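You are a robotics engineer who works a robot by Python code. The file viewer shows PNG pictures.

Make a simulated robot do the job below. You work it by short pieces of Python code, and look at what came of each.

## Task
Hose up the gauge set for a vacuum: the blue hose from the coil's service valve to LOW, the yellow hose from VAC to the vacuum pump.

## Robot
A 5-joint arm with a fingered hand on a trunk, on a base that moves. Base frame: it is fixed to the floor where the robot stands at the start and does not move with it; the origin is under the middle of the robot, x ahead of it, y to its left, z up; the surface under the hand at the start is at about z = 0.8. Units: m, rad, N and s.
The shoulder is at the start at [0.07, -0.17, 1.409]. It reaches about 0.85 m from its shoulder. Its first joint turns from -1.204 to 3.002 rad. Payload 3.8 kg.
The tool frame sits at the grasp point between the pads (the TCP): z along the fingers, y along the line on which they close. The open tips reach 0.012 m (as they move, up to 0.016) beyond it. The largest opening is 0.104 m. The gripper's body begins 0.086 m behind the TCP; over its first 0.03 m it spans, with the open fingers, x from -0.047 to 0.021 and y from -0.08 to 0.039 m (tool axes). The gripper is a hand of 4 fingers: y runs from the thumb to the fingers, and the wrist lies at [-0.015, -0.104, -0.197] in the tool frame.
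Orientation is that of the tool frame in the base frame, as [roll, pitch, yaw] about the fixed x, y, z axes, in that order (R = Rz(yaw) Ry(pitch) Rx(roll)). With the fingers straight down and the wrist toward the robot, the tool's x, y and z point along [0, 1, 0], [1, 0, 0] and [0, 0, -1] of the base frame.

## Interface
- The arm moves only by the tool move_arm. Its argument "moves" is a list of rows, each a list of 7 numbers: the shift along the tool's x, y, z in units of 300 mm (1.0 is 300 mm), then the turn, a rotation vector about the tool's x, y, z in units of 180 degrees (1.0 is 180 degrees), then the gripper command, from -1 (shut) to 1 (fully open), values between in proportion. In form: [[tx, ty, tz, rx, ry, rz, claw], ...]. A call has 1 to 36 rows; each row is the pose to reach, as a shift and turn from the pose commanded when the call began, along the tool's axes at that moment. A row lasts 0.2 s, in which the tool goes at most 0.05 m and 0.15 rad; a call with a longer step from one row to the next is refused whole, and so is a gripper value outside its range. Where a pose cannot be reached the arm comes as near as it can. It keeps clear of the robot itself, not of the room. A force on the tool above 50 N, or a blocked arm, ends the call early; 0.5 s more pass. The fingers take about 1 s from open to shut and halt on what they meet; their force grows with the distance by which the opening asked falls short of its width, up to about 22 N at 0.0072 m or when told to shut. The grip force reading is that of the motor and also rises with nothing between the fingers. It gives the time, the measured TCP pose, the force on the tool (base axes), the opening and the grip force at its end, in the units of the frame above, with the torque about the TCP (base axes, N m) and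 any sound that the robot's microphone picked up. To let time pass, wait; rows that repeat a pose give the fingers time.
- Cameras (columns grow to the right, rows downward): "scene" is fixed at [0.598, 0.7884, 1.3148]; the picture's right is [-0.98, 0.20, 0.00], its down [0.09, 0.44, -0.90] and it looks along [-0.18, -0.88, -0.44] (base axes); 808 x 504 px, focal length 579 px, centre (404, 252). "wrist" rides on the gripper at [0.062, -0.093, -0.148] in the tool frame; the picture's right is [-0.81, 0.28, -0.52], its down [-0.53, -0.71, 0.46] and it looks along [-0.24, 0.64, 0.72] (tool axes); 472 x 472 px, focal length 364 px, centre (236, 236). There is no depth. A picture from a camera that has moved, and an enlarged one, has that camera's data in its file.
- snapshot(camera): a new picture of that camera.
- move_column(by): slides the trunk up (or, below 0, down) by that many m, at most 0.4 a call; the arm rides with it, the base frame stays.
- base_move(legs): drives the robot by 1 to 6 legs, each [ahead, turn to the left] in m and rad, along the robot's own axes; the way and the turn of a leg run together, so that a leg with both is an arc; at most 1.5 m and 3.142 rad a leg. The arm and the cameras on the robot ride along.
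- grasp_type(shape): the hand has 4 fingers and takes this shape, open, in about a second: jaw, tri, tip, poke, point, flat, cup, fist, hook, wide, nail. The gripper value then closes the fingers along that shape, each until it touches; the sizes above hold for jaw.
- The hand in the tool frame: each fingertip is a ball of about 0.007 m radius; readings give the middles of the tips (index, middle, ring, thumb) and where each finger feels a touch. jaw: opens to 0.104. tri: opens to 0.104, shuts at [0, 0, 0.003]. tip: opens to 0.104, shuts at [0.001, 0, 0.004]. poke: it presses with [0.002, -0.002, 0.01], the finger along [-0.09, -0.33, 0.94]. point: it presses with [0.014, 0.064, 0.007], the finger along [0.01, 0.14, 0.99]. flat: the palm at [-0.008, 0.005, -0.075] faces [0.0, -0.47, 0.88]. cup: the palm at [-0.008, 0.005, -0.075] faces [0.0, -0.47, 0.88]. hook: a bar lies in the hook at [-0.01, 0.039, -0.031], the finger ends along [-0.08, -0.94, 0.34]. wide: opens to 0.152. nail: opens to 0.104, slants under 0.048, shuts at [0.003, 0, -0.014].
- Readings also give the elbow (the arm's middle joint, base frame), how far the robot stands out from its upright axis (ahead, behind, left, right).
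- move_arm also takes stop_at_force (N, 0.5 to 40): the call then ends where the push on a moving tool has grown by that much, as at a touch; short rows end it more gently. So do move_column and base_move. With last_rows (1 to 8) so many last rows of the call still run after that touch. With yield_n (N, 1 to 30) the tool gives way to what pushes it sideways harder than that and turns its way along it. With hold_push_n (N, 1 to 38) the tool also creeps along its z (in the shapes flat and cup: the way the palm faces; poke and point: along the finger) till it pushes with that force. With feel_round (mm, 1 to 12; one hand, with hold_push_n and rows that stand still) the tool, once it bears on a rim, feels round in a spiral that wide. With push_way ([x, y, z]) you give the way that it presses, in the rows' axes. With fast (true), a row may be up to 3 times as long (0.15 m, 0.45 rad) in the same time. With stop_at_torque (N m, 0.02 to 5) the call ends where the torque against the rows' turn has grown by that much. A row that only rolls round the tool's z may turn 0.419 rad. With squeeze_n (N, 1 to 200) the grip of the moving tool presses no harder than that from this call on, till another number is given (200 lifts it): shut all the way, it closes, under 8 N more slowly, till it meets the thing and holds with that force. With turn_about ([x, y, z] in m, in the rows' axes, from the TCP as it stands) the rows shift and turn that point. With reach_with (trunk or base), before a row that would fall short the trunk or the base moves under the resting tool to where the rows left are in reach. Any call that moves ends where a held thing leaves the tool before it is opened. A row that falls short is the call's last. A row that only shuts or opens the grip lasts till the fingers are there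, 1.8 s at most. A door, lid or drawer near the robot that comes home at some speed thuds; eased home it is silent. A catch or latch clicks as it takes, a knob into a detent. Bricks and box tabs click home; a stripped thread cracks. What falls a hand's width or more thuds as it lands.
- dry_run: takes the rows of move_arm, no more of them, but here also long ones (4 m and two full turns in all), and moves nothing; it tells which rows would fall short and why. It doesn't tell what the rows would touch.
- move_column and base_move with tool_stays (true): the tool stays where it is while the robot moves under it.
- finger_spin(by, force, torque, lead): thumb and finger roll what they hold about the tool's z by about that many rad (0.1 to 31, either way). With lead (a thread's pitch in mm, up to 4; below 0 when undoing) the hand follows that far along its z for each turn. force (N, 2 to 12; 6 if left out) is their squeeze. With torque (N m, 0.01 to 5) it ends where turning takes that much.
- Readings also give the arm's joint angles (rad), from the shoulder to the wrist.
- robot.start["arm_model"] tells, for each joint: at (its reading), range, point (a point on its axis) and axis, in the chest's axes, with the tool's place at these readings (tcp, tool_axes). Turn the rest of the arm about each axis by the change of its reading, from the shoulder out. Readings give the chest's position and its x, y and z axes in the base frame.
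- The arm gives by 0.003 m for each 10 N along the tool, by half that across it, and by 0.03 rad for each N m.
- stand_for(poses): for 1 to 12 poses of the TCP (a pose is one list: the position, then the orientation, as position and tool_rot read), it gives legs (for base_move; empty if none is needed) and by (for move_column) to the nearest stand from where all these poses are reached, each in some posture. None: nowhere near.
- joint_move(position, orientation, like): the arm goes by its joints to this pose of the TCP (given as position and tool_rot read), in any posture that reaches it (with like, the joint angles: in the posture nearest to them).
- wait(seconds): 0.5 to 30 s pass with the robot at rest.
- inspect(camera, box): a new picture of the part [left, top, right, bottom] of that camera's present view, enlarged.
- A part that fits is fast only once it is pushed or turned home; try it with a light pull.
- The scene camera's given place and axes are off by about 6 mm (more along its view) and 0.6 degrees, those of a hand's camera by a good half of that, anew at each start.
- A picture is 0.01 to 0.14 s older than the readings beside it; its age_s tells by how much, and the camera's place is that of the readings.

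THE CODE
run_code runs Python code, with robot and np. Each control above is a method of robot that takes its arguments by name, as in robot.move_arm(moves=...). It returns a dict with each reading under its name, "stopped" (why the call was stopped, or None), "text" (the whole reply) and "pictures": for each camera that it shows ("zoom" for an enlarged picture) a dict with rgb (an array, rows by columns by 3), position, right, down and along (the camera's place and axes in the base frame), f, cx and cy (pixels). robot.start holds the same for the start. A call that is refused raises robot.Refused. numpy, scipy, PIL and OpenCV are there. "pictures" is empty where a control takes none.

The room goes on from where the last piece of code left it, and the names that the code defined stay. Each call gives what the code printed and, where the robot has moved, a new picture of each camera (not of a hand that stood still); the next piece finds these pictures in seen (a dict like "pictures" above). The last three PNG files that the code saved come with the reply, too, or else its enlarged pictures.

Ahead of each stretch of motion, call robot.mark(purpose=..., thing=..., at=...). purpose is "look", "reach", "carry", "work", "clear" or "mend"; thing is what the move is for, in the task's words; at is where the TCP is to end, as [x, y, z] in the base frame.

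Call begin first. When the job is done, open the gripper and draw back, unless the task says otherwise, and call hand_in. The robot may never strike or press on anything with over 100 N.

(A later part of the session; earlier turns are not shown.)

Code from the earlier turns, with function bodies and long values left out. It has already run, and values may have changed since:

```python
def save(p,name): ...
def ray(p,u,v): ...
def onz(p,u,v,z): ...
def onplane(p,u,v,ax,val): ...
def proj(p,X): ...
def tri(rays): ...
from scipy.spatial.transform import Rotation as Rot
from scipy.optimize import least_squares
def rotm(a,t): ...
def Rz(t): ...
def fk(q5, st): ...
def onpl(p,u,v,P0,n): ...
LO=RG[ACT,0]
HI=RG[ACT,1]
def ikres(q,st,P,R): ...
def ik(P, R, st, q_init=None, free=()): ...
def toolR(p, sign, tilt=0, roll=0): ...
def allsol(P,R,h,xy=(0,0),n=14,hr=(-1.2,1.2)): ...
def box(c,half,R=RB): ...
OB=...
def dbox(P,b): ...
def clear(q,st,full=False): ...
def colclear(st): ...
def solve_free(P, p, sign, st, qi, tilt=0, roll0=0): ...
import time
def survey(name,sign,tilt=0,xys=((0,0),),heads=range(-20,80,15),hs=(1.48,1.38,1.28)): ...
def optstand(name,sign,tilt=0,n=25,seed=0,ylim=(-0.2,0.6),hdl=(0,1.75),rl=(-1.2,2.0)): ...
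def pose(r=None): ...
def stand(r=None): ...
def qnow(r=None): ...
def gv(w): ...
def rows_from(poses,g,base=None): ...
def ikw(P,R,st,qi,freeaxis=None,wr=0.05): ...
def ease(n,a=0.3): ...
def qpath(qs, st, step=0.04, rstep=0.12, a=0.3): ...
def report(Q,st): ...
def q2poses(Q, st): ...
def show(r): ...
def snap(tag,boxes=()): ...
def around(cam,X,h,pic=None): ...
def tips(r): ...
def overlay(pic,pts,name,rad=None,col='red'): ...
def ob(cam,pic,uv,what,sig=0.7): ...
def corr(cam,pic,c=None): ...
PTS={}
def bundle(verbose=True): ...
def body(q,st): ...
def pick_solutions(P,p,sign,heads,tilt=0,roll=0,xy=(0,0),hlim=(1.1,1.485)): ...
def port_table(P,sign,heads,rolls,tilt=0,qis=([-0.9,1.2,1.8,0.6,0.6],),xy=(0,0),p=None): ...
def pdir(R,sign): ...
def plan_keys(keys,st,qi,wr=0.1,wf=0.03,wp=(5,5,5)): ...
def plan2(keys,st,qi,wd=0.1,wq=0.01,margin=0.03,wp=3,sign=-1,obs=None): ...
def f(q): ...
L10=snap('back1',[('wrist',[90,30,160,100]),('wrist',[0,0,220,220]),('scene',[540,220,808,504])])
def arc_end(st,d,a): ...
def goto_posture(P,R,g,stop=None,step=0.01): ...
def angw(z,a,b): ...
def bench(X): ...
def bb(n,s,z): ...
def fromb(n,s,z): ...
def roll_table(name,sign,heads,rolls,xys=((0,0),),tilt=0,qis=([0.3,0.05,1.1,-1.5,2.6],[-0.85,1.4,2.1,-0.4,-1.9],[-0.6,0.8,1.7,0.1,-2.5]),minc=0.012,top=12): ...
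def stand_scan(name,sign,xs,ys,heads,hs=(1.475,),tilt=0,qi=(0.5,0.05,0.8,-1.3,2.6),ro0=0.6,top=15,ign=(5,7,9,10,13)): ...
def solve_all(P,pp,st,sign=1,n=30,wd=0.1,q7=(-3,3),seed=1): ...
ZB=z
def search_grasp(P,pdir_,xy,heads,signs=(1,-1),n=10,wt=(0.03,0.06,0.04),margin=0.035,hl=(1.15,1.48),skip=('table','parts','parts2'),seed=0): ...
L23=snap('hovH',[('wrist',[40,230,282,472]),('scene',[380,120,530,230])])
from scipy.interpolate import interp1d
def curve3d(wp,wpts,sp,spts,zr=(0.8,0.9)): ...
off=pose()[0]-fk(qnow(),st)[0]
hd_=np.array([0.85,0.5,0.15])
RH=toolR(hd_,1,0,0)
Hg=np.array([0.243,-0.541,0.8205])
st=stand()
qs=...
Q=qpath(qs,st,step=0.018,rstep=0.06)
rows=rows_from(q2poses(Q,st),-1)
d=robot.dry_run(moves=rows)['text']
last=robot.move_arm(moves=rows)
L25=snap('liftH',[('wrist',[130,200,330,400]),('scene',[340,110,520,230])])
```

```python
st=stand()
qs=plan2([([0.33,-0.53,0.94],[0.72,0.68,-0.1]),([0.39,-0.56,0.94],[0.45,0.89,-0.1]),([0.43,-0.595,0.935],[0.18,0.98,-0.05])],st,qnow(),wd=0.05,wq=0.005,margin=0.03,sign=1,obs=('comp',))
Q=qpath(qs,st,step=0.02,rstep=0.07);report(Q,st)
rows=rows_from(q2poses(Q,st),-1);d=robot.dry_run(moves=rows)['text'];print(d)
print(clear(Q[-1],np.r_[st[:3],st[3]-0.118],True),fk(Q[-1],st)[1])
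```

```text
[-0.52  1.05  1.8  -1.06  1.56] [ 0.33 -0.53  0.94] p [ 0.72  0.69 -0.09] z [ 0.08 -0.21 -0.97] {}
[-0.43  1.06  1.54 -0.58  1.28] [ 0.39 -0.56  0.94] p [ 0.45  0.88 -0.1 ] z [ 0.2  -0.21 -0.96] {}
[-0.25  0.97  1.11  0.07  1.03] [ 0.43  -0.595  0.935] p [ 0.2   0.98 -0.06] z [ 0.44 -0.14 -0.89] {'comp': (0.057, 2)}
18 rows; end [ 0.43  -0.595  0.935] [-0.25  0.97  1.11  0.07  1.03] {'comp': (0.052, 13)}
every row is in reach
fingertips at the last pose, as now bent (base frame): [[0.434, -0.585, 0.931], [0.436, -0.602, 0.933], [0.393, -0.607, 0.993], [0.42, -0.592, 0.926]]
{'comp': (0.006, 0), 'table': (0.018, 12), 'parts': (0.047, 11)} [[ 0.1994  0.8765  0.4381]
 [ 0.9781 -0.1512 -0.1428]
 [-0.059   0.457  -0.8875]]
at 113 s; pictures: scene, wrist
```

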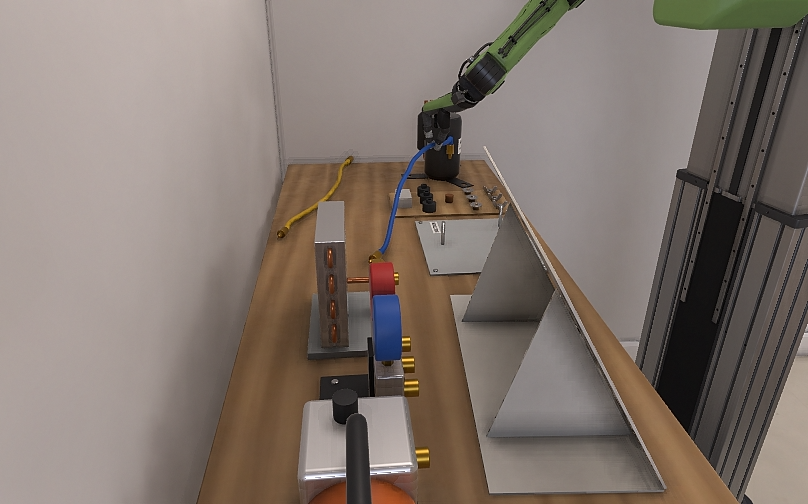

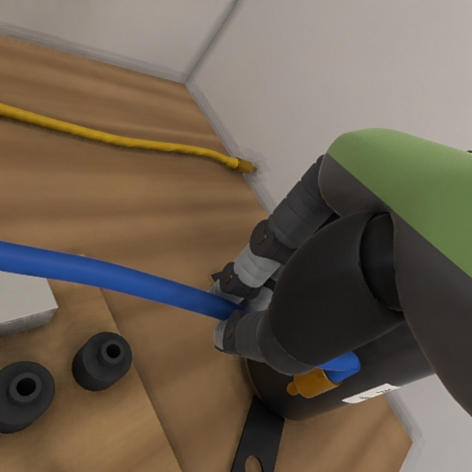

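```python
Pl=np.array([0.455,-0.56,0.817]);Rl=toolR([0.15,0.98,0],1,0,0);hf=st[3]-0.125;sf=np.r_[st[:3],hf]
def f(q):
    p,r,_=fk(q,sf);B,rr=body(q,sf)
    d=np.concatenate([dbox(B,OB[k])-rr for k in ('comp','accum','parts')])
    return np.r_[3*(p-Pl),0.05*Rot.from_matrix(r@Rl.T).as_rotvec(),3*np.maximum(0.04-d,0)]
ql=least_squares(f,[-0.5,1.2,1.3,-0.3,1.3],bounds=(LO+0.08,HI-0.08)).x;print(ql,fk(ql,sf)[:2],clear(ql,sf,True))
qs=plan2([([0.335,-0.53,0.94],[0.72,0.68,-0.1])],st,qnow(),wd=0.05,wq=0.01,margin=0.03,sign=1,obs=('comp',))+[ql]
Q=qpath(qs,st,step=0.02,rstep=0.07);report(Q,st)
for q in Q[::3]:
    p,R,_=fk(q,st);J=p-0.09*R[:,0];print(p,R[:,0].round(2),np.linalg.norm(J[:2]-[0.205,-0.665]).round(3))
rows=rows_from(q2poses(Q,st),-1);d=robot.dry_run(moves=rows)['text'];print(d)
```

```text
[-0.1594  0.8955  1.3488 -0.4424  0.8903] (array([ 0.4549, -0.5599,  0.817 ]), array([[ 0.3438,  0.8923,  0.2925],
       [ 0.9209, -0.2596, -0.2907],
       [-0.1835,  0.3693, -0.911 ]])) {'table': (0.021, 12), 'parts': (0.04, 11)}
[-0.52  1.05  1.79 -1.03  1.57] [ 0.335 -0.53   0.94 ] p [ 0.72  0.69 -0.07] z [ 0.1  -0.2  -0.98] {}
14 rows; end [ 0.4549 -0.5599  0.942 ] [-0.16  0.9   1.35 -0.44  0.89] {'comp': (0.052, 13)}
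[ 0.2707 -0.5322  0.9324] [ 0.82  0.57 -0.05] 0.082
[ 0.315  -0.5294  0.938 ] [ 0.76  0.65 -0.06] 0.088
[ 0.3745 -0.5346  0.9427] [ 0.63  0.77 -0.09] 0.128
[ 0.426  -0.5452  0.9441] [ 0.47  0.87 -0.13] 0.183
[ 0.4526 -0.558   0.9424] [ 0.36  0.92 -0.18] 0.217
every row is in reach
fingertips at the last pose, as now bent (base frame): [[0.46, -0.551, 0.937], [0.459, -0.568, 0.94], [0.423, -0.56, 1.005], [0.444, -0.556, 0.934]]
at 113 s; pictures: scene, wrist
```

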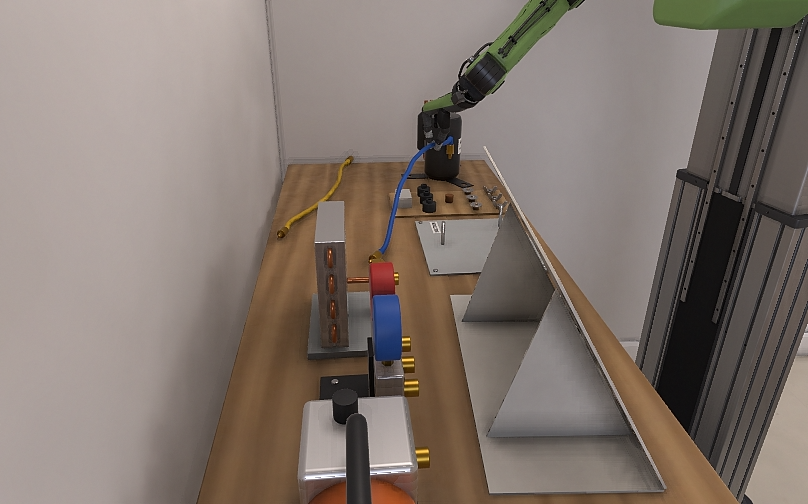

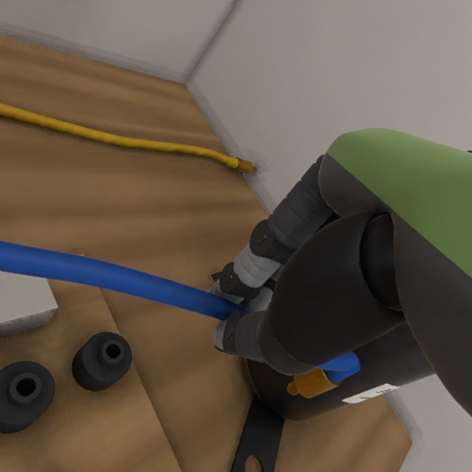

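```python
robot.mark(purpose='mend',thing='blue hose',at=[0.455,-0.56,0.82])
last=robot.move_arm(moves=rows);show(last)
L26=snap('swingH',[('scene',[290,110,470,290])])
```

```text
{'t': 116.4, 'stopped': None, 'position': [0.4559, -0.5579, 0.9411], 'tool_rot': [2.755, 0.183, 1.215], 'force': [0.3, -0.2, -0.6], 'moment': [-0.02, -0.01, 0.0], 'gripper_width': 0.0, 'gripper_force': 21.8, 'joint angles': [-0.161, 0.894, 0.0, 1.353, 0.0, -0.442, 0.888], 'chest position': [-0.0846, -0.0278, 1.3991], 'robot x, y, heading': [-0.0855, -0.0295, 0.123]}
fingertips: [[0.0095, 0.0005, 0.0034], [-0.0085, 0.0059, 0.0062], [-0.0249, -0.0036, -0.066], [-0.0014, -0.0131, 0.0028]]
joints allow a turn about the tool's z of: [0.0, 0.0]
at 117 s; pictures: scene, wrist, z1.png
```

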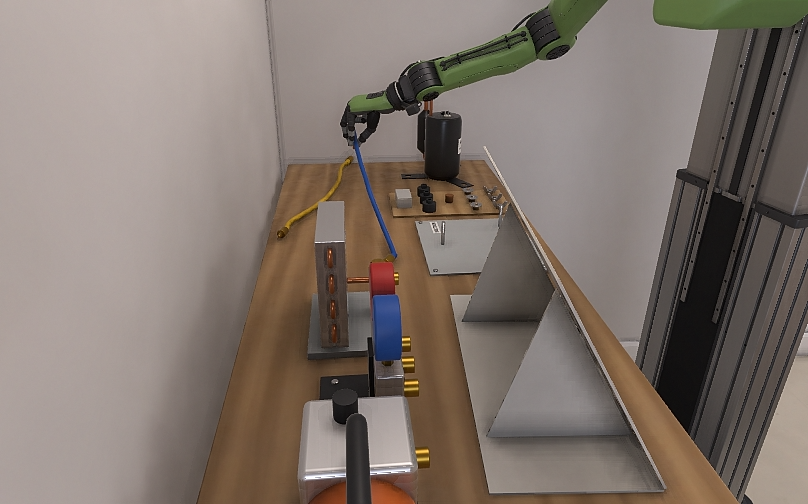

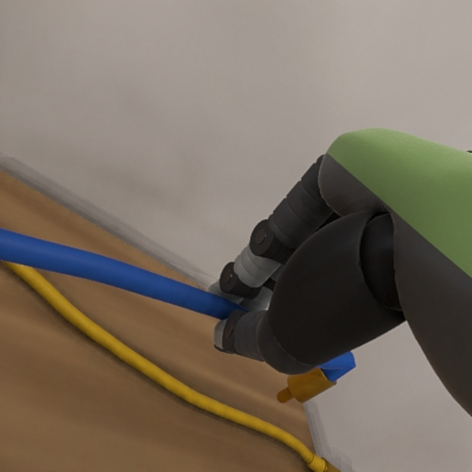

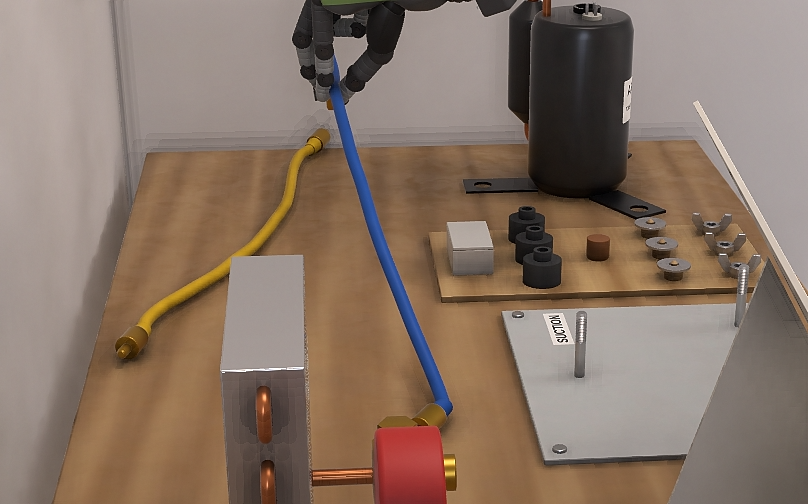

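```python
zz=corr('s',L26['z'][0]);Aj=onz(zz,447,407,0.809);An=onz(zz,424,418,0.81);print(Aj,An)
for L_,uv in ((L25,(330,378)),(L26,(325,378))):
    w=corr('w',L_['w']);o_,d_=ray(w,*uv);X=o_+d_*0.24;print(X,proj(w,X-[0,0,0.03])-proj(w,X))
t=time.time()
for phi in (20,45,70,95):
    print(phi,[(o[0],float(o[1]),o[2].tolist(),float(o[3])) for o in pick_solutions(np.array([0.44,-0.2,0.812]),[np.cos(np.radians(phi)),np.sin(np.radians(phi)),0],1,(7,25,45),xy=(-0.05,-0.01),tilt=np.radians(8))])
```

```text
[ 0.4184 -0.1992  0.809 ] [ 0.4372 -0.184   0.81  ]
[ 0.2032 -0.5887  0.909 ] [-34.7164  14.98  ]
[ 0.442  -0.6418  0.9315] [-38.4947  21.1337]
20 [(45, 1.383, [-0.51, 0.66, 1.73, -1.47, 2.31], 0.032)]
45 [(25, 1.24, [-0.31, 0.67, 2.18, -1.61, 1.57], 0.032), (45, 1.338, [-0.78, 0.89, 1.94, -1.25, 2.24], 0.032)]
70 [(7, 1.325, [-0.1, 0.23, 1.82, -1.1, 0.62], 0.032), (25, 1.363, [-0.39, 0.57, 1.79, -0.92, 1.19], 0.032)]
95 [(7, 1.102, [-0.81, 2.45, 2.25, -0.54, 2.56], 0.032), (25, 1.226, [-0.92, 1.62, 2.13, -0.66, 1.99], 0.032)]
at 117 s; pictures: none, as the robot has not moved
```

```python
last=robot.move_column(by=-0.116);show(last)
L27=snap('lowH',[('scene',[290,130,470,290])])
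```

```text
{'t': 118.8, 'stopped': None, 'position': [0.4543, -0.5579, 0.8277], 'tool_rot': [2.756, 0.188, 1.216], 'force': [0.1, 0.5, 1.8], 'moment': [-0.17, 0.03, -0.03], 'gripper_width': 0.0, 'gripper_force': 21.9, 'joint angles': [-0.162, 0.897, 0.0, 1.356, 0.0, -0.447, 0.89], 'chest position': [-0.0849, -0.0269, 1.2833], 'robot x, y, heading': [-0.0855, -0.0295, 0.123]}
fingertips: [[0.0095, 0.0005, 0.0034], [-0.0073, 0.0052, 0.0044], [-0.0249, -0.0036, -0.066], [-0.0014, -0.0131, 0.0028]]
at 119 s; pictures: scene, wrist, z1.png
```

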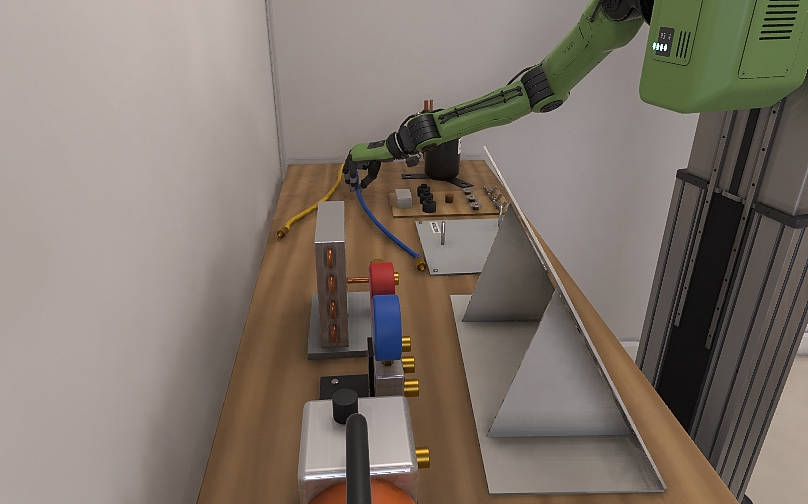

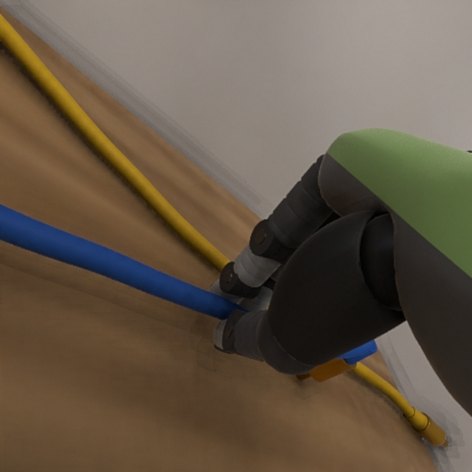

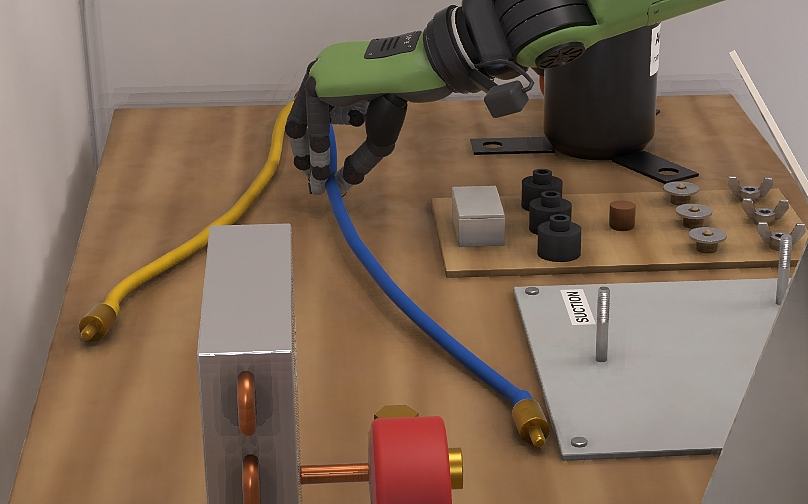

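```python
robot.mark(purpose='clear',thing='blue hose',at=[0.454,-0.558,0.93])
last=robot.move_arm(moves=[[0,0,0,0,0,0,gv(0.032)]]);show(last)
last=robot.move_column(by=0.1);show(last)
L28=snap('relH',[('scene',[290,130,470,290]),('scene',[385,235,455,285])])
```

```text
{'t': 119.9, 'stopped': None, 'position': [0.455, -0.5576, 0.8255], 'tool_rot': [2.756, 0.184, 1.217], 'force': [-0.1, -0.3, 0.9], 'moment': [-0.01, 0.0, -0.01], 'gripper_width': 0.0324, 'gripper_force': 0.1, 'joint angles': [-0.162, 0.895, 0.0, 1.354, 0.0, -0.442, 0.892], 'chest position': [-0.0838, -0.0281, 1.2822], 'robot x, y, heading': [-0.0855, -0.0295, 0.123]}
mean force: [0.04, 0.07, 0.35]
fingertips: [[0.0093, 0.0239, 0.0044], [-0.0092, 0.0232, 0.0036], [-0.0246, -0.0069, -0.0541], [0.0, -0.0236, 0.0028]]
joints allow a turn about the tool's z of: [0.0, 0.0]
{'t': 121.7, 'stopped': None, 'position': [0.455, -0.5585, 0.9258], 'tool_rot': [2.756, 0.184, 1.217], 'force': [-0.1, 1.0, -0.6], 'moment': [0.0, -0.01, 0.03], 'gripper_width': 0.0324, 'gripper_force': 0.1, 'joint angles': [-0.166, 0.901, 0.0, 1.36, 0.0, -0.447, 0.897], 'chest position': [-0.0842, -0.0274, 1.3803], 'robot x, y, heading': [-0.0855, -0.0295, 0.123]}
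fingertips: [[0.0093, 0.0239, 0.0044], [-0.0092, 0.0232, 0.0036], [-0.0246, -0.0069, -0.0541], [0.0, -0.0236, 0.0028]]
at 122 s; pictures: scene, wrist, z1.png, z2.png
```

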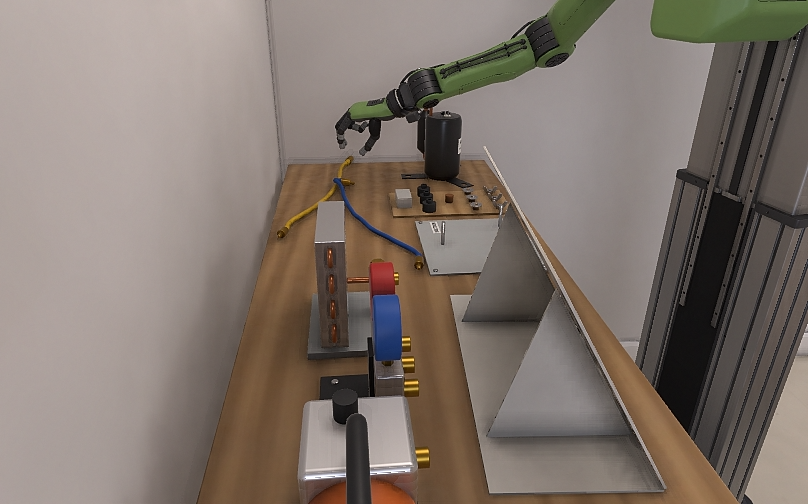

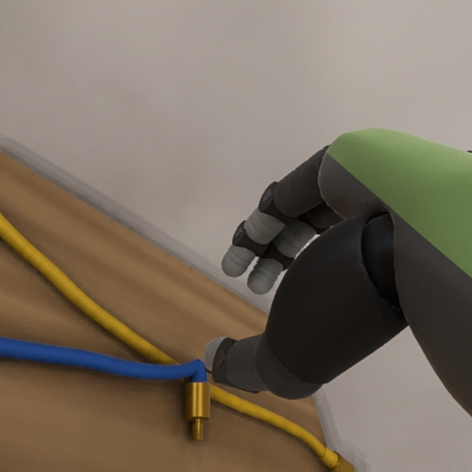

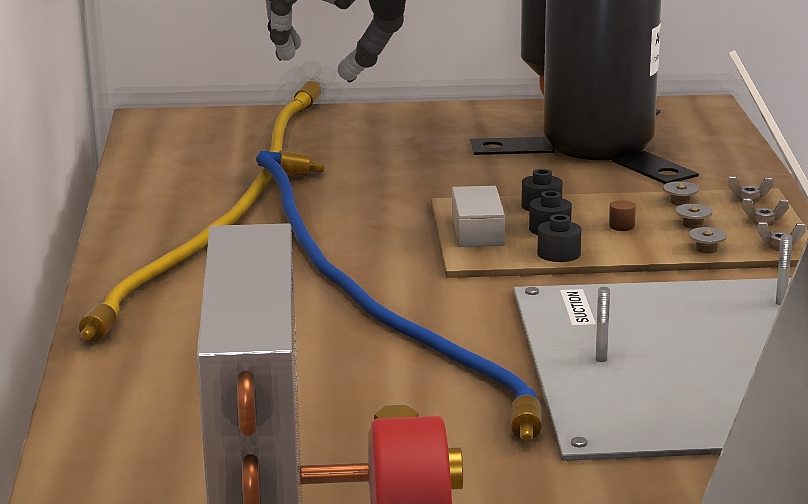

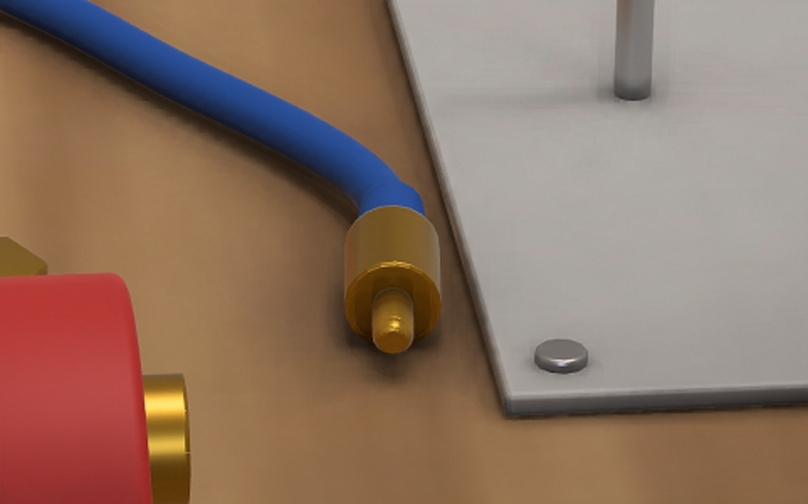

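```python
zz=corr('s',L28['z'][1]);Af=onz(zz,393,303,0.811);At=onz(zz,393,337,0.811);Ar=onz(zz,393,247,0.811);print(Af,At,Ar,bench(Af),bench(onz(zz,462,270,0.806)))
st=stand()
for d_,a_ in ((0.06,0.5),(0.06,0.58),(0.06,0.66),(0.03,0.66),(0.06,0.75),(0.03,0.8),(0.1,0.5)):
    e_=arc_end(st,d_,a_);print('stand',e_[:2],np.degrees(e_[2]).round(0),'col',colclear(e_).round(3))
    stand_scan('LOW',1,(round(e_[0],3),),(round(e_[1],3),),(round(np.degrees(e_[2]),1),),hs=(1.478,))
    for phi in (60,77):
        R=toolR([np.cos(np.radians(phi)),np.sin(np.radians(phi)),0],1,np.radians(5),np.radians(3))
        q,s,e=ik(np.array([0.39,-0.16,0.812]),R,np.r_[e_,1.3],np.array([-0.8,1,1.9,-1.1,2.2]),free=(3,));print('   ',phi,q.round(2),s[3].round(3),round(e,4),clear(q,s,True))
```

```text
[ 0.3834 -0.1466  0.811 ] [ 0.3863 -0.1335  0.811 ] [ 0.3784 -0.1689  0.811 ] [ 0.3962 -0.1072  0.811 ] [ 0.3804 -0.1287  0.806 ]
stand [-0.0289 -0.0057] 36.0 col 0.11
(-0.002, np.float64(-0.029), np.float64(-0.006), np.float64(35.8), 1.478, [np.float64(48.8), np.float64(45.3)], [0.44, -0.12, 0.87, -1.21, 2.34], {'panel': -0.002, 'gauge': 0.016})
    60 [-0.77  0.89  2.33 -1.43  1.86] 1.265 0.0 {'panel': (0.054, 4), 'table': (0.034, 12)}
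    77 [-0.95  1.2   2.35 -1.19  1.96] 1.254 0.0042 {'panel': (0.052, 4), 'table': (0.034, 12)}
stand [-0.0301 -0.0036] 40.0 col 0.102
(0.0, np.float64(-0.03), np.float64(-0.004), np.float64(40.4), 1.478, [np.float64(45.0), np.float64(41.4)], [0.42, -0.06, 0.92, -1.29, 2.4], {'panel': 0.0, 'gauge': 0.016})
    60 [-0.93  1.04  2.32 -1.38  2.13] 1.268 0.0 {'panel': (0.054, 4), 'table': (0.034, 12)}
    77 [-0.99  1.16  2.26 -1.13  2.01] 1.281 0.0171 {'panel': (0.053, 4), 'table': (0.034, 9)}
stand [-0.0313 -0.0015] 45.0 col 0.095
(0.003, np.float64(-0.031), np.float64(-0.002), np.float64(45.0), 1.478, [np.float64(40.5), np.float64(36.9)], [0.42, 0.0, 0.95, -1.36, 2.46], {'panel': 0.003, 'gauge': 0.016})
    60 [-1.15  1.3   2.34 -1.34  2.52] 1.263 0.0018 {'panel': (0.054, 4), 'table': (0.034, 12)}
    77 [-1.02  1.1   2.15 -1.06  2.03] 1.309 0.0282 {'panel': (0.056, 4), 'table': (0.032, 9)}
stand [-0.0577 -0.0145] 45.0 col 0.12
(0.009, np.float64(-0.058), np.float64(-0.014), np.float64(45.0), 1.478, [np.float64(39.0), np.float64(35.8)], [0.56, 0.02, 0.71, -1.28, 2.45], {'panel': 0.009, 'gauge': 0.016})
    60 [-0.88  0.97  2.17 -1.29  2.11] 1.302 0.0 {'panel': (0.054, 4), 'table': (0.034, 12)}
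    77 [-0.99  1.14  2.15 -1.07  2.06] 1.301 0.0145 {'panel': (0.053, 4), 'table': (0.034, 9)}
stand [-0.0328  0.0007] 50.0 col 0.084
(0.007, np.float64(-0.033), np.float64(0.001), np.float64(50.1), 1.478, [np.float64(34.5), np.float64(31.0)], [0.42, 0.07, 0.95, -1.45, 2.52], {'panel': 0.007, 'gauge': 0.016, 'pump': 0.038})
    60 [-1.15  1.18  2.24 -1.28  2.49] 1.292 0.0128 {'panel': (0.054, 0), 'table': (0.034, 12)}
    77 [-1.03  1.01  2.02 -0.97  2.03] 1.344 0.0387 {'table': (0.031, 9)}
stand [-0.0589 -0.0128] 53.0 col 0.102
(0.01, np.float64(-0.059), np.float64(-0.013), np.float64(53.0), 1.478, [np.float64(29.9), np.float64(27.3)], [0.56, 0.11, 0.7, -1.4, 2.53], {'panel': 0.01, 'gauge': 0.016, 'pump': 0.036})
    60 [-1.15  1.18  2.17 -1.23  2.54] 1.301 0.0039 {'panel': (0.055, 4), 'table': (0.034, 12)}
    77 [-1.03  1.04  1.98 -0.96  2.1 ] 1.344 0.0313 {'panel': (0.057, 4), 'table': (0.032, 9)}
stand [0.0079 0.0088] 36.0 col 0.075
(-0.008, np.float64(0.008), np.float64(0.009), np.float64(35.8), 1.478, [np.float64(50.8), np.float64(47.3)], [0.27, -0.14, 1.11, -1.26, 2.33], {'panel': -0.008, 'gauge': 0.016})
    60 [-1.03  1.22  2.51 -1.48  2.26] 1.224 0.0018 {'panel': (0.055, 4), 'table': (0.034, 12)}
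    77 [-1.01  1.18  2.39 -1.23  1.96] 1.256 0.024 {'panel': (0.053, 4), 'table': (0.033, 9)}
at 122 s; pictures: none, as the robot has not moved
```

```python
OB['stud2']=bb((0.188,0.198),(-0.298,-0.288),(0.8,0.857));OB['stud3']=bb((0.188,0.198),(-0.13,-0.11),(0.8,0.857))
st=stand();e_=arc_end(st,0.03,0.66)
pA=np.array([np.cos(np.radians(61)),np.sin(np.radians(61)),0]);RA=toolR(pA,1,np.radians(5),np.radians(2))
q,s,e=ik(np.array([0.385,-0.16,0.812]),RA,np.r_[e_,1.3],np.array([-0.8,1,1.9,-1.1,2.2]),free=(3,));print(q,s,e)
qh=plan_keys([(np.array([0.385,-0.16,0.835]),RA,None)],s,q,wr=0.02)[-1]
Q=qpath([qnow(),(qnow()+qh)/2+[0,0.08,0.1,-0.1,0],qh],st,step=0.045,rstep=0.14);report(Q,st);print(np.array([fk(x,st)[0] for x in Q])[::3])
for t in np.linspace(0,1,7):
    s_=np.r_[arc_end(st,0.03*t,0.66*t),st[3]];print(fk(qh,s_)[0],clear(qh,s_,True))
rows=rows_from(q2poses(Q,st),gv(0.034));d=robot.dry_run(moves=rows)['text'];print(d)
```

```text
[-0.9639  1.0854  2.2572 -1.3316  2.231 ] [-0.0577 -0.0145  0.7849  1.2791] 1.339868421564899e-09
[-1.06  1.24  2.33 -1.38  2.41] [ 0.385 -0.16   0.835] x [0.48 0.87 0.09] z [ 0.04  0.09 -1.  ] {'panel': (0.035, 4), 'table': (0.055, 12)}
10 rows; end [ 0.1763 -0.4138  0.9362] [-1.06  1.24  2.33 -1.38  2.41] {}
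[[ 0.4465 -0.5539  0.934 ]
 [ 0.361  -0.4931  0.9491]
 [ 0.2516 -0.4376  0.9367]
 [ 0.1763 -0.4138  0.9362]]
[ 0.1763 -0.4138  0.9362] {}
[ 0.2221 -0.382   0.9362] {}
[ 0.2641 -0.3453  0.9362] {}
[ 0.3018 -0.3043  0.9362] {}
[ 0.3348 -0.2593  0.9362] {}
[ 0.3626 -0.2111  0.9362] {}
[ 0.385  -0.16    0.9362] {'panel': (0.032, 3)}
every row is in reach
fingertips at the last pose, as now bent (base frame): [[0.195, -0.432, 0.934], [0.178, -0.438, 0.932], [0.147, -0.419, 0.99], [0.168, -0.391, 0.934]]
at 122 s; pictures: scene, wrist
```

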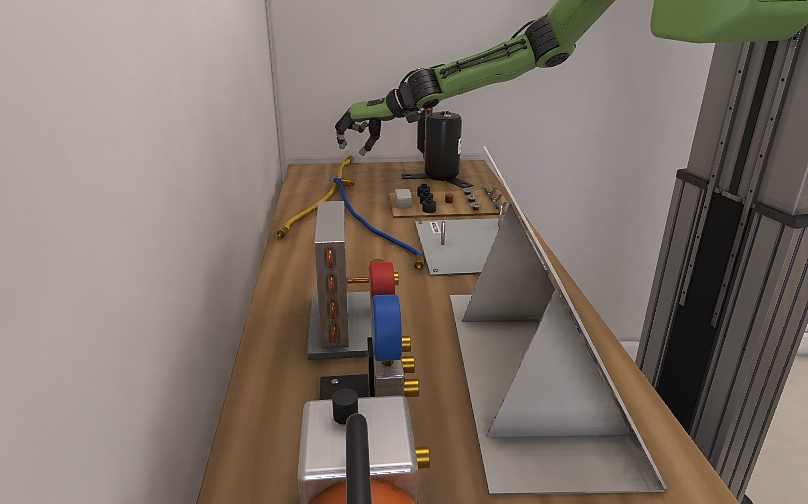

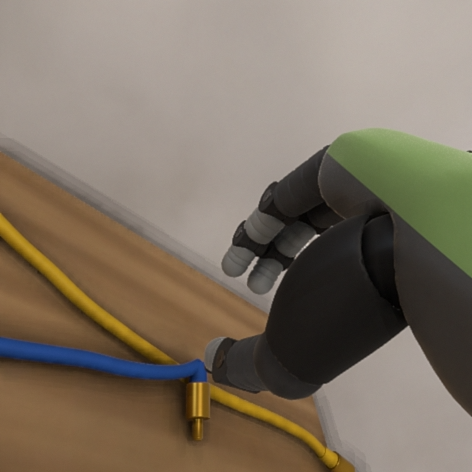

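```python
qh=q
Q=qpath([qnow(),(qnow()+qh)/2+[0,0.06,0.08,-0.08,0],qh],st,step=0.045,rstep=0.14);report(Q,st)
print(clear(qh,np.r_[e_,st[3]],True))
rows=rows_from(q2poses(Q,st),gv(0.034));d=robot.dry_run(moves=rows)['text'];print(d)
assert 'every row is in reach' in d
robot.mark(purpose='reach',thing='blue hose',at=[0.385,-0.16,0.812])
last=robot.move_arm(moves=rows);show(last)
last=robot.base_move(legs=[[0.03,0.655]]);show(last)
L29=snap('hovA',[around('wrist',[0.381,-0.158,0.811],50),('wrist',[0,0,240,240])])
```

```text
10 rows; end [ 0.1763 -0.4138  0.9132] [-0.96  1.09  2.26 -1.33  2.23] {}
{'panel': (0.022, 4)}
every row is in reach
fingertips at the last pose, as now bent (base frame): [[0.195, -0.432, 0.91], [0.178, -0.438, 0.909], [0.148, -0.42, 0.967], [0.168, -0.391, 0.912]]
{'t': 124.2, 'stopped': None, 'position': [0.1783, -0.4126, 0.9132], 'tool_rot': [-3.107, -0.086, 0.4], 'force': [0.0, -0.2, 0.9], 'moment': [0.03, 0.0, 0.01], 'gripper_width': 0.0335, 'gripper_force': 0.1, 'joint angles': [-0.955, 1.077, 0.0, 2.258, 0.0, -1.339, 2.22], 'chest position': [-0.0844, -0.027, 1.3803], 'robot x, y, heading': [-0.0855, -0.0295, 0.123]}
fingertips: [[0.0093, 0.0239, 0.0044], [-0.0083, 0.024, 0.0048], [-0.0246, -0.0069, -0.0541], [-0.0006, -0.0251, 0.0036]]
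joints allow a turn about the tool's z of: [0.0, 0.0]
{'t': 126.6, 'stopped': None, 'position': [0.3861, -0.1542, 0.9137], 'tool_rot': [-3.107, -0.086, 1.072], 'force': [-0.4, 0.6, 0.6], 'moment': [-0.01, 0.01, -0.02], 'gripper_width': 0.0335, 'gripper_force': 0.0, 'joint angles': [-0.955, 1.075, 0.0, 2.258, 0.0, -1.339, 2.217], 'chest position': [-0.0578, -0.0154, 1.3809], 'robot x, y, heading': [-0.0587, -0.0124, 0.793]}
fingertips: [[0.0093, 0.0239, 0.0044], [-0.0083, 0.024, 0.0048], [-0.0246, -0.0069, -0.0541], [-0.0006, -0.0251, 0.0036]]
at 127 s; pictures: scene, wrist, z1.png, z2.png
```

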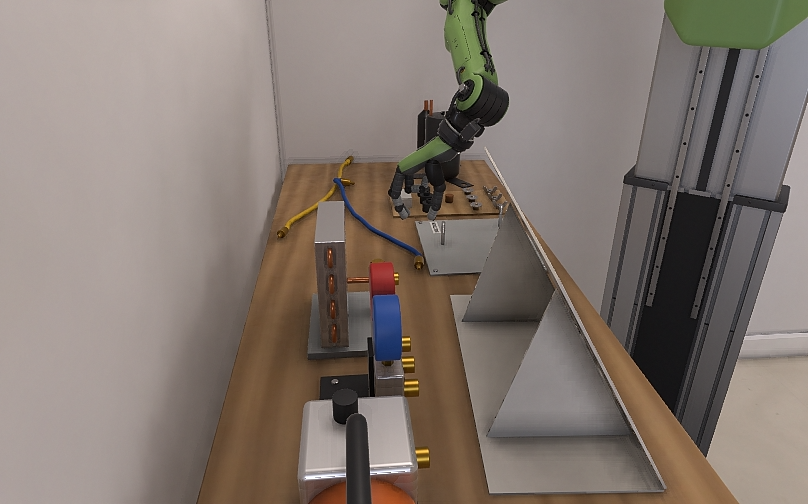

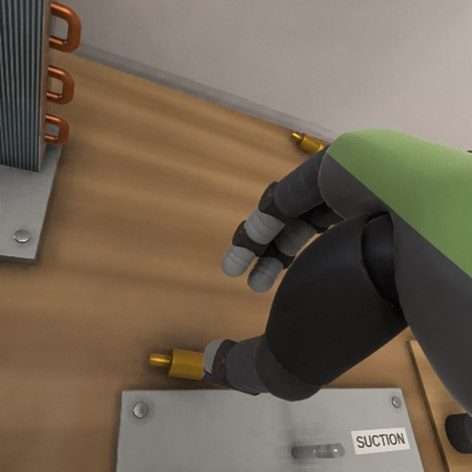

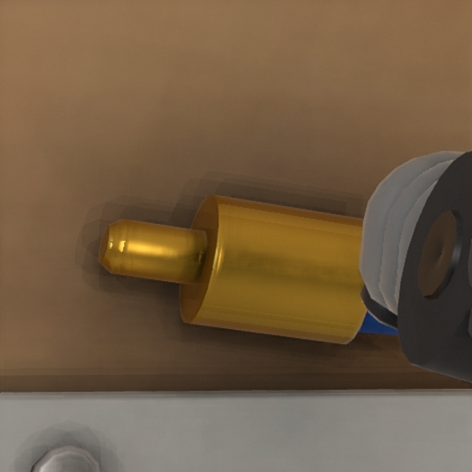

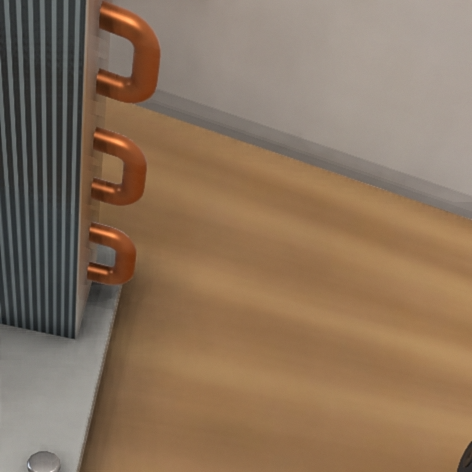

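```python
z1=L29['z'][0]
ob('w',z1,((212+186)/2,(196+324)/2),'a2front');ob('s',L28['z'][1],(393,303),'a2front')
ob('w',z1,(103,246),'a2tip');ob('s',L28['z'][1],(393,339),'a2tip')
ob('w',L29['w'],(140,409),'screw1',0.8);ob('s',L28['z'][1],(561,353),'screw1');ob('w',L10['z'][1],(179,316),'screw1')
ob('w',L29['z'][1],(44,463),'screw2');ob('w',L10['z'][1],(235,232),'screw2')
ob('w',L29['w'],(338,451),'studtop',1);ob('w',L10['z'][1],(260,442),'studtop',1);ob('s',ZB,(395,415),'studtop')
r=bundle()
zz=corr('w',z1);zA=PTS['a2front'][2]
print(onz(zz,199,260,zA),onz(zz,103,246,zA),onz(zz,186,324,zA),onz(zz,350,344,zA),'plate edge',bench(onz(zz,100,392,0.806)),bench(onz(zz,400,390,0.806)))
```

```text
SV [0.4502 0.0015 0.8707] [1.4 1.5 1.4]
a2front [ 0.3819 -0.1521  0.809 ] [0.9 1.2 2.2]
a2tip [ 0.385  -0.1382  0.809 ] [0.9 1.1 2.2]
b1front [ 0.6117 -0.3793  0.8112] [1.2 1.  1.6]
b1rear [ 0.6151 -0.3548  0.8108] [1.1 0.9 1.5]
b1sl [ 0.6165 -0.3386  0.8115] [1.5 1.  2.1]
b1tip [ 0.6125 -0.3942  0.8066] [1.2 0.9 1.5]
bffront [ 0.4361 -0.3031  0.008 ] [1.5 0.6 2. ]
bfrear [ 0.4445 -0.3272  0.008 ] [1.6 0.8 2.7]
bftip [ 0.4312 -0.2902  0.0086] [1.5 0.6 2.1]
coil_tf [ 0.5241 -0.0618  0.9818] [2.  2.2 1.8]
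screw1 [ 0.3551 -0.1312  0.8071] [0.9 1.  1.5]
screw2 [ 0.4701 -0.0561  0.8148] [1.6 1.2 2.8]
studtop [ 0.3122 -0.2409  0.8538] [1.1 1.2 1.5]
svcap [ 0.482  -0.0019  0.903 ] [1.6 1.8 1.5]
cal {'w': array([-0.0028, -0.    ,  0.0082,  0.0013,  0.0055,  0.0087]), 's': array([-0.0001,  0.0012,  0.0015,  0.0013, -0.0028, -0.0006])} rms 0.64
[ 0.3819 -0.1521  0.809 ] [ 0.385  -0.1381  0.809 ] [ 0.3733 -0.1495  0.809 ] [ 0.3681 -0.1741  0.809 ] plate edge [ 0.378  -0.0998  0.806 ] [ 0.3779 -0.145   0.806 ]
at 127 s; pictures: none, as the robot has not moved
```

```python
CA=np.array([0.3792,-0.1643,0.810])
RA=toolR([np.cos(np.radians(62)),np.sin(np.radians(62)),0],1,np.radians(5),np.radians(0))
P1=CA+RA[:,1]*0.004;P1[2]=0.8125
rows,hh=goto_posture(P1,RA,gv(0.034))
d=robot.dry_run(moves=rows)['text'];print(d)
assert 'every row is in reach' in d and abs(hh-1.28)<0.03
last=robot.move_arm(moves=rows);show(last)
last=robot.move_column(by=float(0.8195-last['position'][2]));show(last)
L30=snap('A2',[('wrist',[150,230,300,380]),around('scene',CA,30)])
```

```text
need h 1.2539586338314856 0.0030163953338429705 [-1.152  1.367  2.338 -1.372  2.553]
every row is in reach
fingertips at the last pose, as now bent (base frame): [[0.41, -0.168, 0.936], [0.402, -0.184, 0.935], [0.365, -0.188, 0.992], [0.363, -0.153, 0.936]]
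{'t': 128.6, 'stopped': None, 'position': [0.3851, -0.1652, 0.9386], 'tool_rot': [-3.14, -0.08, 1.08], 'force': [-0.3, -0.5, 0.2], 'moment': [-0.01, 0.0, -0.03], 'gripper_width': 0.0335, 'gripper_force': 0.1, 'joint angles': [-1.147, 1.365, 0.0, 2.339, 0.0, -1.372, 2.546], 'chest position': [-0.0573, -0.0149, 1.3809], 'robot x, y, heading': [-0.0587, -0.0124, 0.793]}
fingertips: [[0.0093, 0.0239, 0.0044], [-0.0083, 0.024, 0.0048], [-0.0246, -0.0069, -0.0541], [-0.0006, -0.0251, 0.0036]]
joints allow a turn about the tool's z of: [0.0, 0.0]
{'t': 130.5, 'stopped': None, 'position': [0.3845, -0.1643, 0.8202], 'tool_rot': [-3.14, -0.08, 1.08], 'force': [0.3, 0.1, 0.6], 'moment': [0.03, -0.01, -0.01], 'gripper_width': 0.0335, 'gripper_force': 0.1, 'joint angles': [-1.134, 1.346, 0.0, 2.339, 0.0, -1.375, 2.524], 'chest position': [-0.0582, -0.0142, 1.2622], 'robot x, y, heading': [-0.0587, -0.0124, 0.793]}
fingertips: [[0.0093, 0.0239, 0.0044], [-0.0083, 0.024, 0.0048], [-0.0246, -0.0069, -0.0541], [-0.0006, -0.0251, 0.0036]]
at 131 s; pictures: scene, wrist, z1.png, z2.png
```

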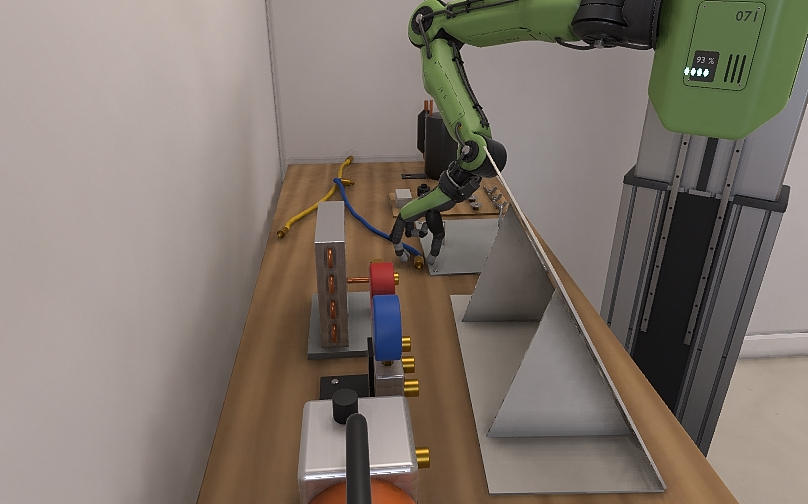

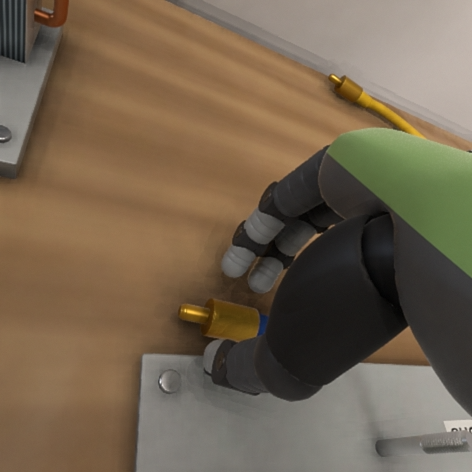

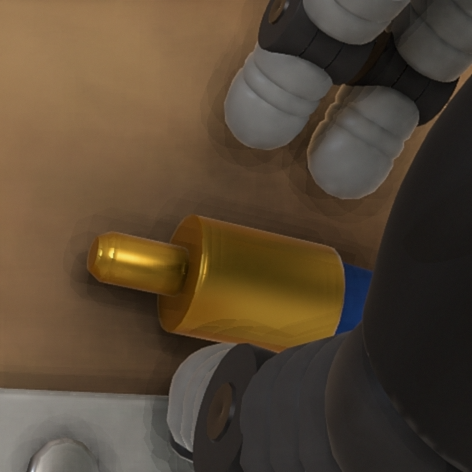

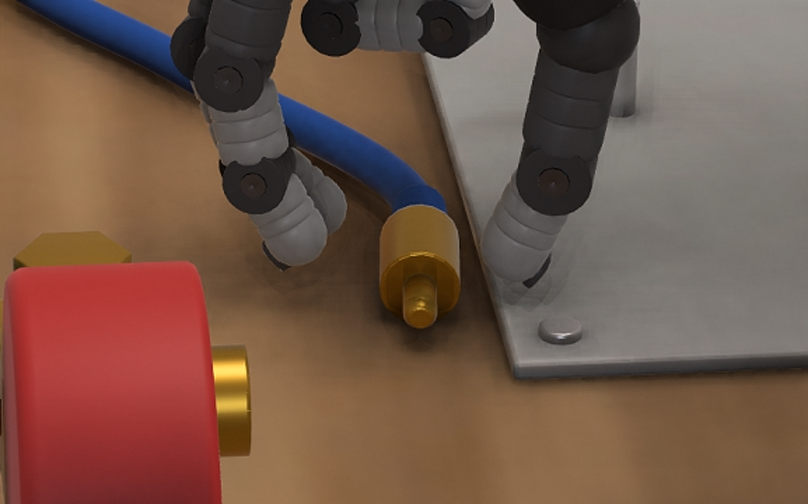

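```python
def decomp(R,sign=1):
    p=sign*R[:,0];phi=np.degrees(np.arctan2(p[1],p[0]));ph=np.array([p[0],p[1],0]);ph/=np.linalg.norm(ph)
    return dict(phi=round(phi,1),tilt=round(np.degrees(np.arcsin(p[2])),1),roll=round(np.degrees(np.arcsin(-R[2,1])),1))
def fine(keys,wr=0.05,step=0.006,g=None):
    st=stand();off=pose()[0]-fk(qnow(),st)[0];qs=[qnow()]
    for P,R in keys:
        def f(q):
            p,r,_=fk(q,st);return np.r_[5*(p+off-P),wr*Rot.from_matrix(r@R.T).as_rotvec(),0.001*(q-qs[-1])]
        q=least_squares(f,np.clip(qs[-1],LO+0.013,HI-0.013),bounds=(LO+0.012,HI-0.012)).x;qs.append(q);p,r,_=fk(q,st);print(q.round(3),p+off,decomp(r))
    Q=qpath(qs,st,step=step,rstep=0.06);report(Q,st);return Q,st
p,R=pose();print(decomp(R))
C2=CA+RA[:,1]*0.017+RA[:,0]*(-0.002)
Q,st=fine([(np.r_[(p+RA[:,1]*0.003)[:2],0.8182],RA),(np.r_[C2[:2],0.8178],RA),(np.r_[(C2+RA[:,1]*0.001)[:2],0.8155],RA)])
rows=rows_from(q2poses(Q,st),gv(0.0335));d=robot.dry_run(moves=rows)['text'];print(d)
assert 'every row is in reach' in d
last=robot.move_arm(moves=rows,stop_at_force=6);show(last)
L31=snap('A3',[('wrist',[150,230,300,380]),around('scene',CA,30)])
```

```text
{'phi': np.float64(61.9), 'tilt': np.float64(4.6), 'roll': np.float64(0.1)}
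[-1.137  1.352  2.326 -1.361  2.532] [ 0.3871 -0.1657  0.8182] {'phi': np.float64(61.9), 'tilt': np.float64(4.8), 'roll': np.float64(0.2)}
[-1.14   1.358  2.31  -1.375  2.538] [ 0.3933 -0.174   0.8178] {'phi': np.float64(61.3), 'tilt': np.float64(4.0), 'roll': np.float64(-1.3)}
[-1.14   1.357  2.3   -1.36   2.537] [ 0.3942 -0.1745  0.8155] {'phi': np.float64(61.4), 'tilt': np.float64(4.1), 'roll': np.float64(-1.0)}
4 rows; end [ 0.3935 -0.1736  0.8163] [-1.14  1.36  2.3  -1.36  2.54] {'panel': (0.044, 4), 'table': (0.036, 12)}
every row is in reach
fingertips at the last pose, as now bent (base frame): [[0.419, -0.178, 0.813], [0.41, -0.194, 0.811], [0.373, -0.196, 0.868], [0.372, -0.163, 0.812]]
{'t': 132.0, 'stopped': None, 'position': [0.3926, -0.1754, 0.8164], 'tool_rot': [3.125, -0.07, 1.072], 'force': [0.6, -0.1, 0.7], 'moment': [0.0, 0.0, -0.01], 'gripper_width': 0.0335, 'gripper_force': 0.0, 'joint angles': [-1.134, 1.347, 0.0, 2.3, 0.0, -1.363, 2.525], 'chest position': [-0.0577, -0.0142, 1.2622], 'robot x, y, heading': [-0.0587, -0.0124, 0.793]}
fingertips: [[0.0093, 0.0239, 0.0044], [-0.0083, 0.024, 0.0048], [-0.0246, -0.0069, -0.0541], [-0.0006, -0.0251, 0.0036]]
joints allow a turn about the tool's z of: [0.0, 0.0]
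at 132 s; pictures: scene, wrist, z1.png, z2.png
```

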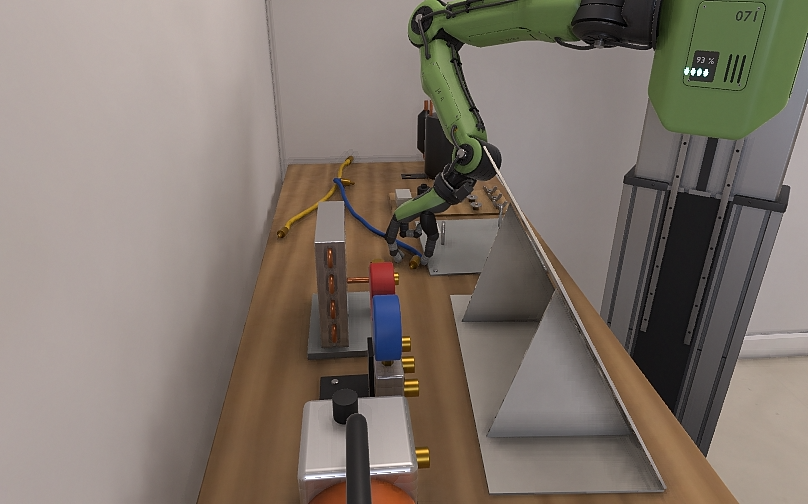

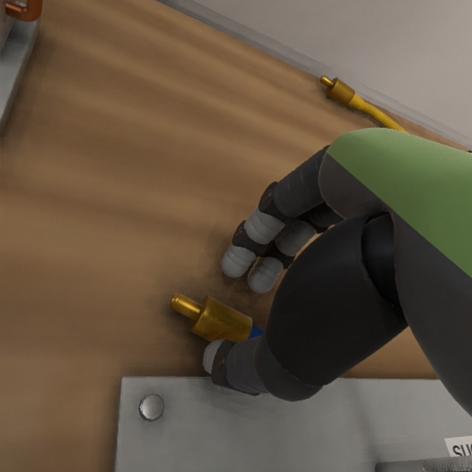

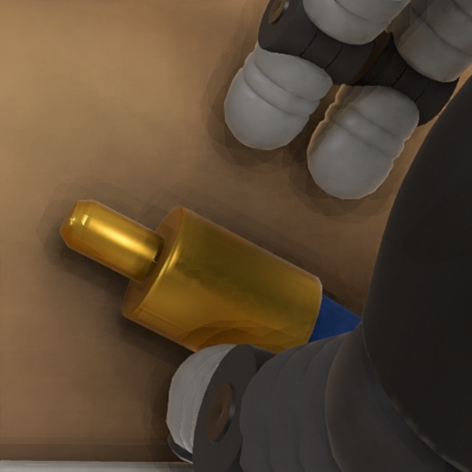

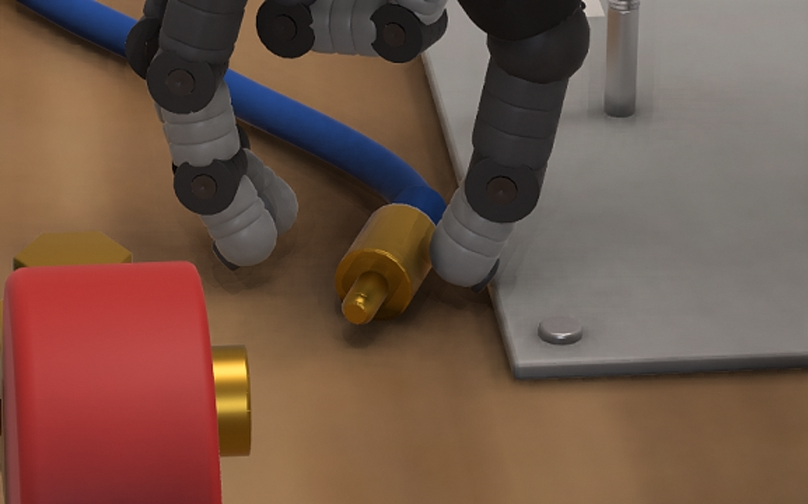

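```python
def nut_in_hand(zz,front,tip,z,r=None):
    p,R=pose(r);fr=onz(zz,*front,z);tp=onz(zz,*tip,z);d=(tp-fr)/np.linalg.norm(tp-fr);c=fr-d*0.0125
    print('centre',c,'phi',np.degrees(np.arctan2(d[1],d[0])).round(1),'in tool',R.T@(c-p),'dir',R.T@d,'pin',np.linalg.norm(tp-fr));return c,d
c,d_=nut_in_hand(corr('w',L31['z'][0]),((184+123)/2,(207+312)/2),(68,220),0.8097)
p,R=pose();P2=c+R[:,1]*0.005;P2[2]=0.8135
Q,st=fine([(P2,RA)])
rows=rows_from(q2poses(Q,st),gv(0.025));d=robot.dry_run(moves=rows)['text'];print(d)
assert 'every row is in reach' in d
last=robot.move_arm(moves=rows,stop_at_force=4);show(last)
L32=snap('A4',[('wrist',[150,230,300,380]),around('scene',CA,30)])
```

```text
centre [ 0.387  -0.1659  0.8097] phi 64.1 in tool [ 0.0051 -0.0096  0.0069] dir [ 0.9964 -0.0482  0.0691] pin 0.014014014522051659
[-1.109  1.315  2.296 -1.337  2.487] [ 0.3914 -0.1683  0.8135] {'phi': np.float64(61.9), 'tilt': np.float64(4.9), 'roll': np.float64(0.2)}
2 rows; end [ 0.3924 -0.1669  0.8132] [-1.11  1.32  2.3  -1.34  2.49] {'panel': (0.052, 4), 'table': (0.033, 12)}
every row is in reach
fingertips at the last pose, as now bent (base frame): [[0.418, -0.171, 0.809], [0.409, -0.187, 0.808], [0.372, -0.191, 0.865], [0.37, -0.156, 0.81]]
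{'t': 133.3, 'stopped': "stopped in row 2: the force on the tool changed by as much as was asked; the commanded pose now lies on the row's line, as far along as the tool got", 'position': [0.391, -0.1689, 0.8135], 'tool_rot': [3.141, -0.083, 1.077], 'force': [-0.6, 0.1, -0.5], 'moment': [-0.02, 0.01, -0.01], 'gripper_width': 0.0256, 'gripper_force': 0.0, 'joint angles': [-1.107, 1.311, 0.0, 2.297, 0.0, -1.346, 2.484], 'chest position': [-0.0578, -0.014, 1.2622], 'robot x, y, heading': [-0.0587, -0.0124, 0.793]}
fingertips: [[0.0076, 0.0198, 0.0045], [-0.009, 0.0197, 0.0046], [-0.0246, -0.0069, -0.0541], [-0.0003, -0.0212, 0.0034]]
joints allow a turn about the tool's z of: [0.0, 0.0]
stopped in row 2: the force on the tool changed by as much as was asked; the commanded pose now lies on the row's line, as far along as the tool got
at 133 s; pictures: scene, wrist, z1.png, z2.png
```

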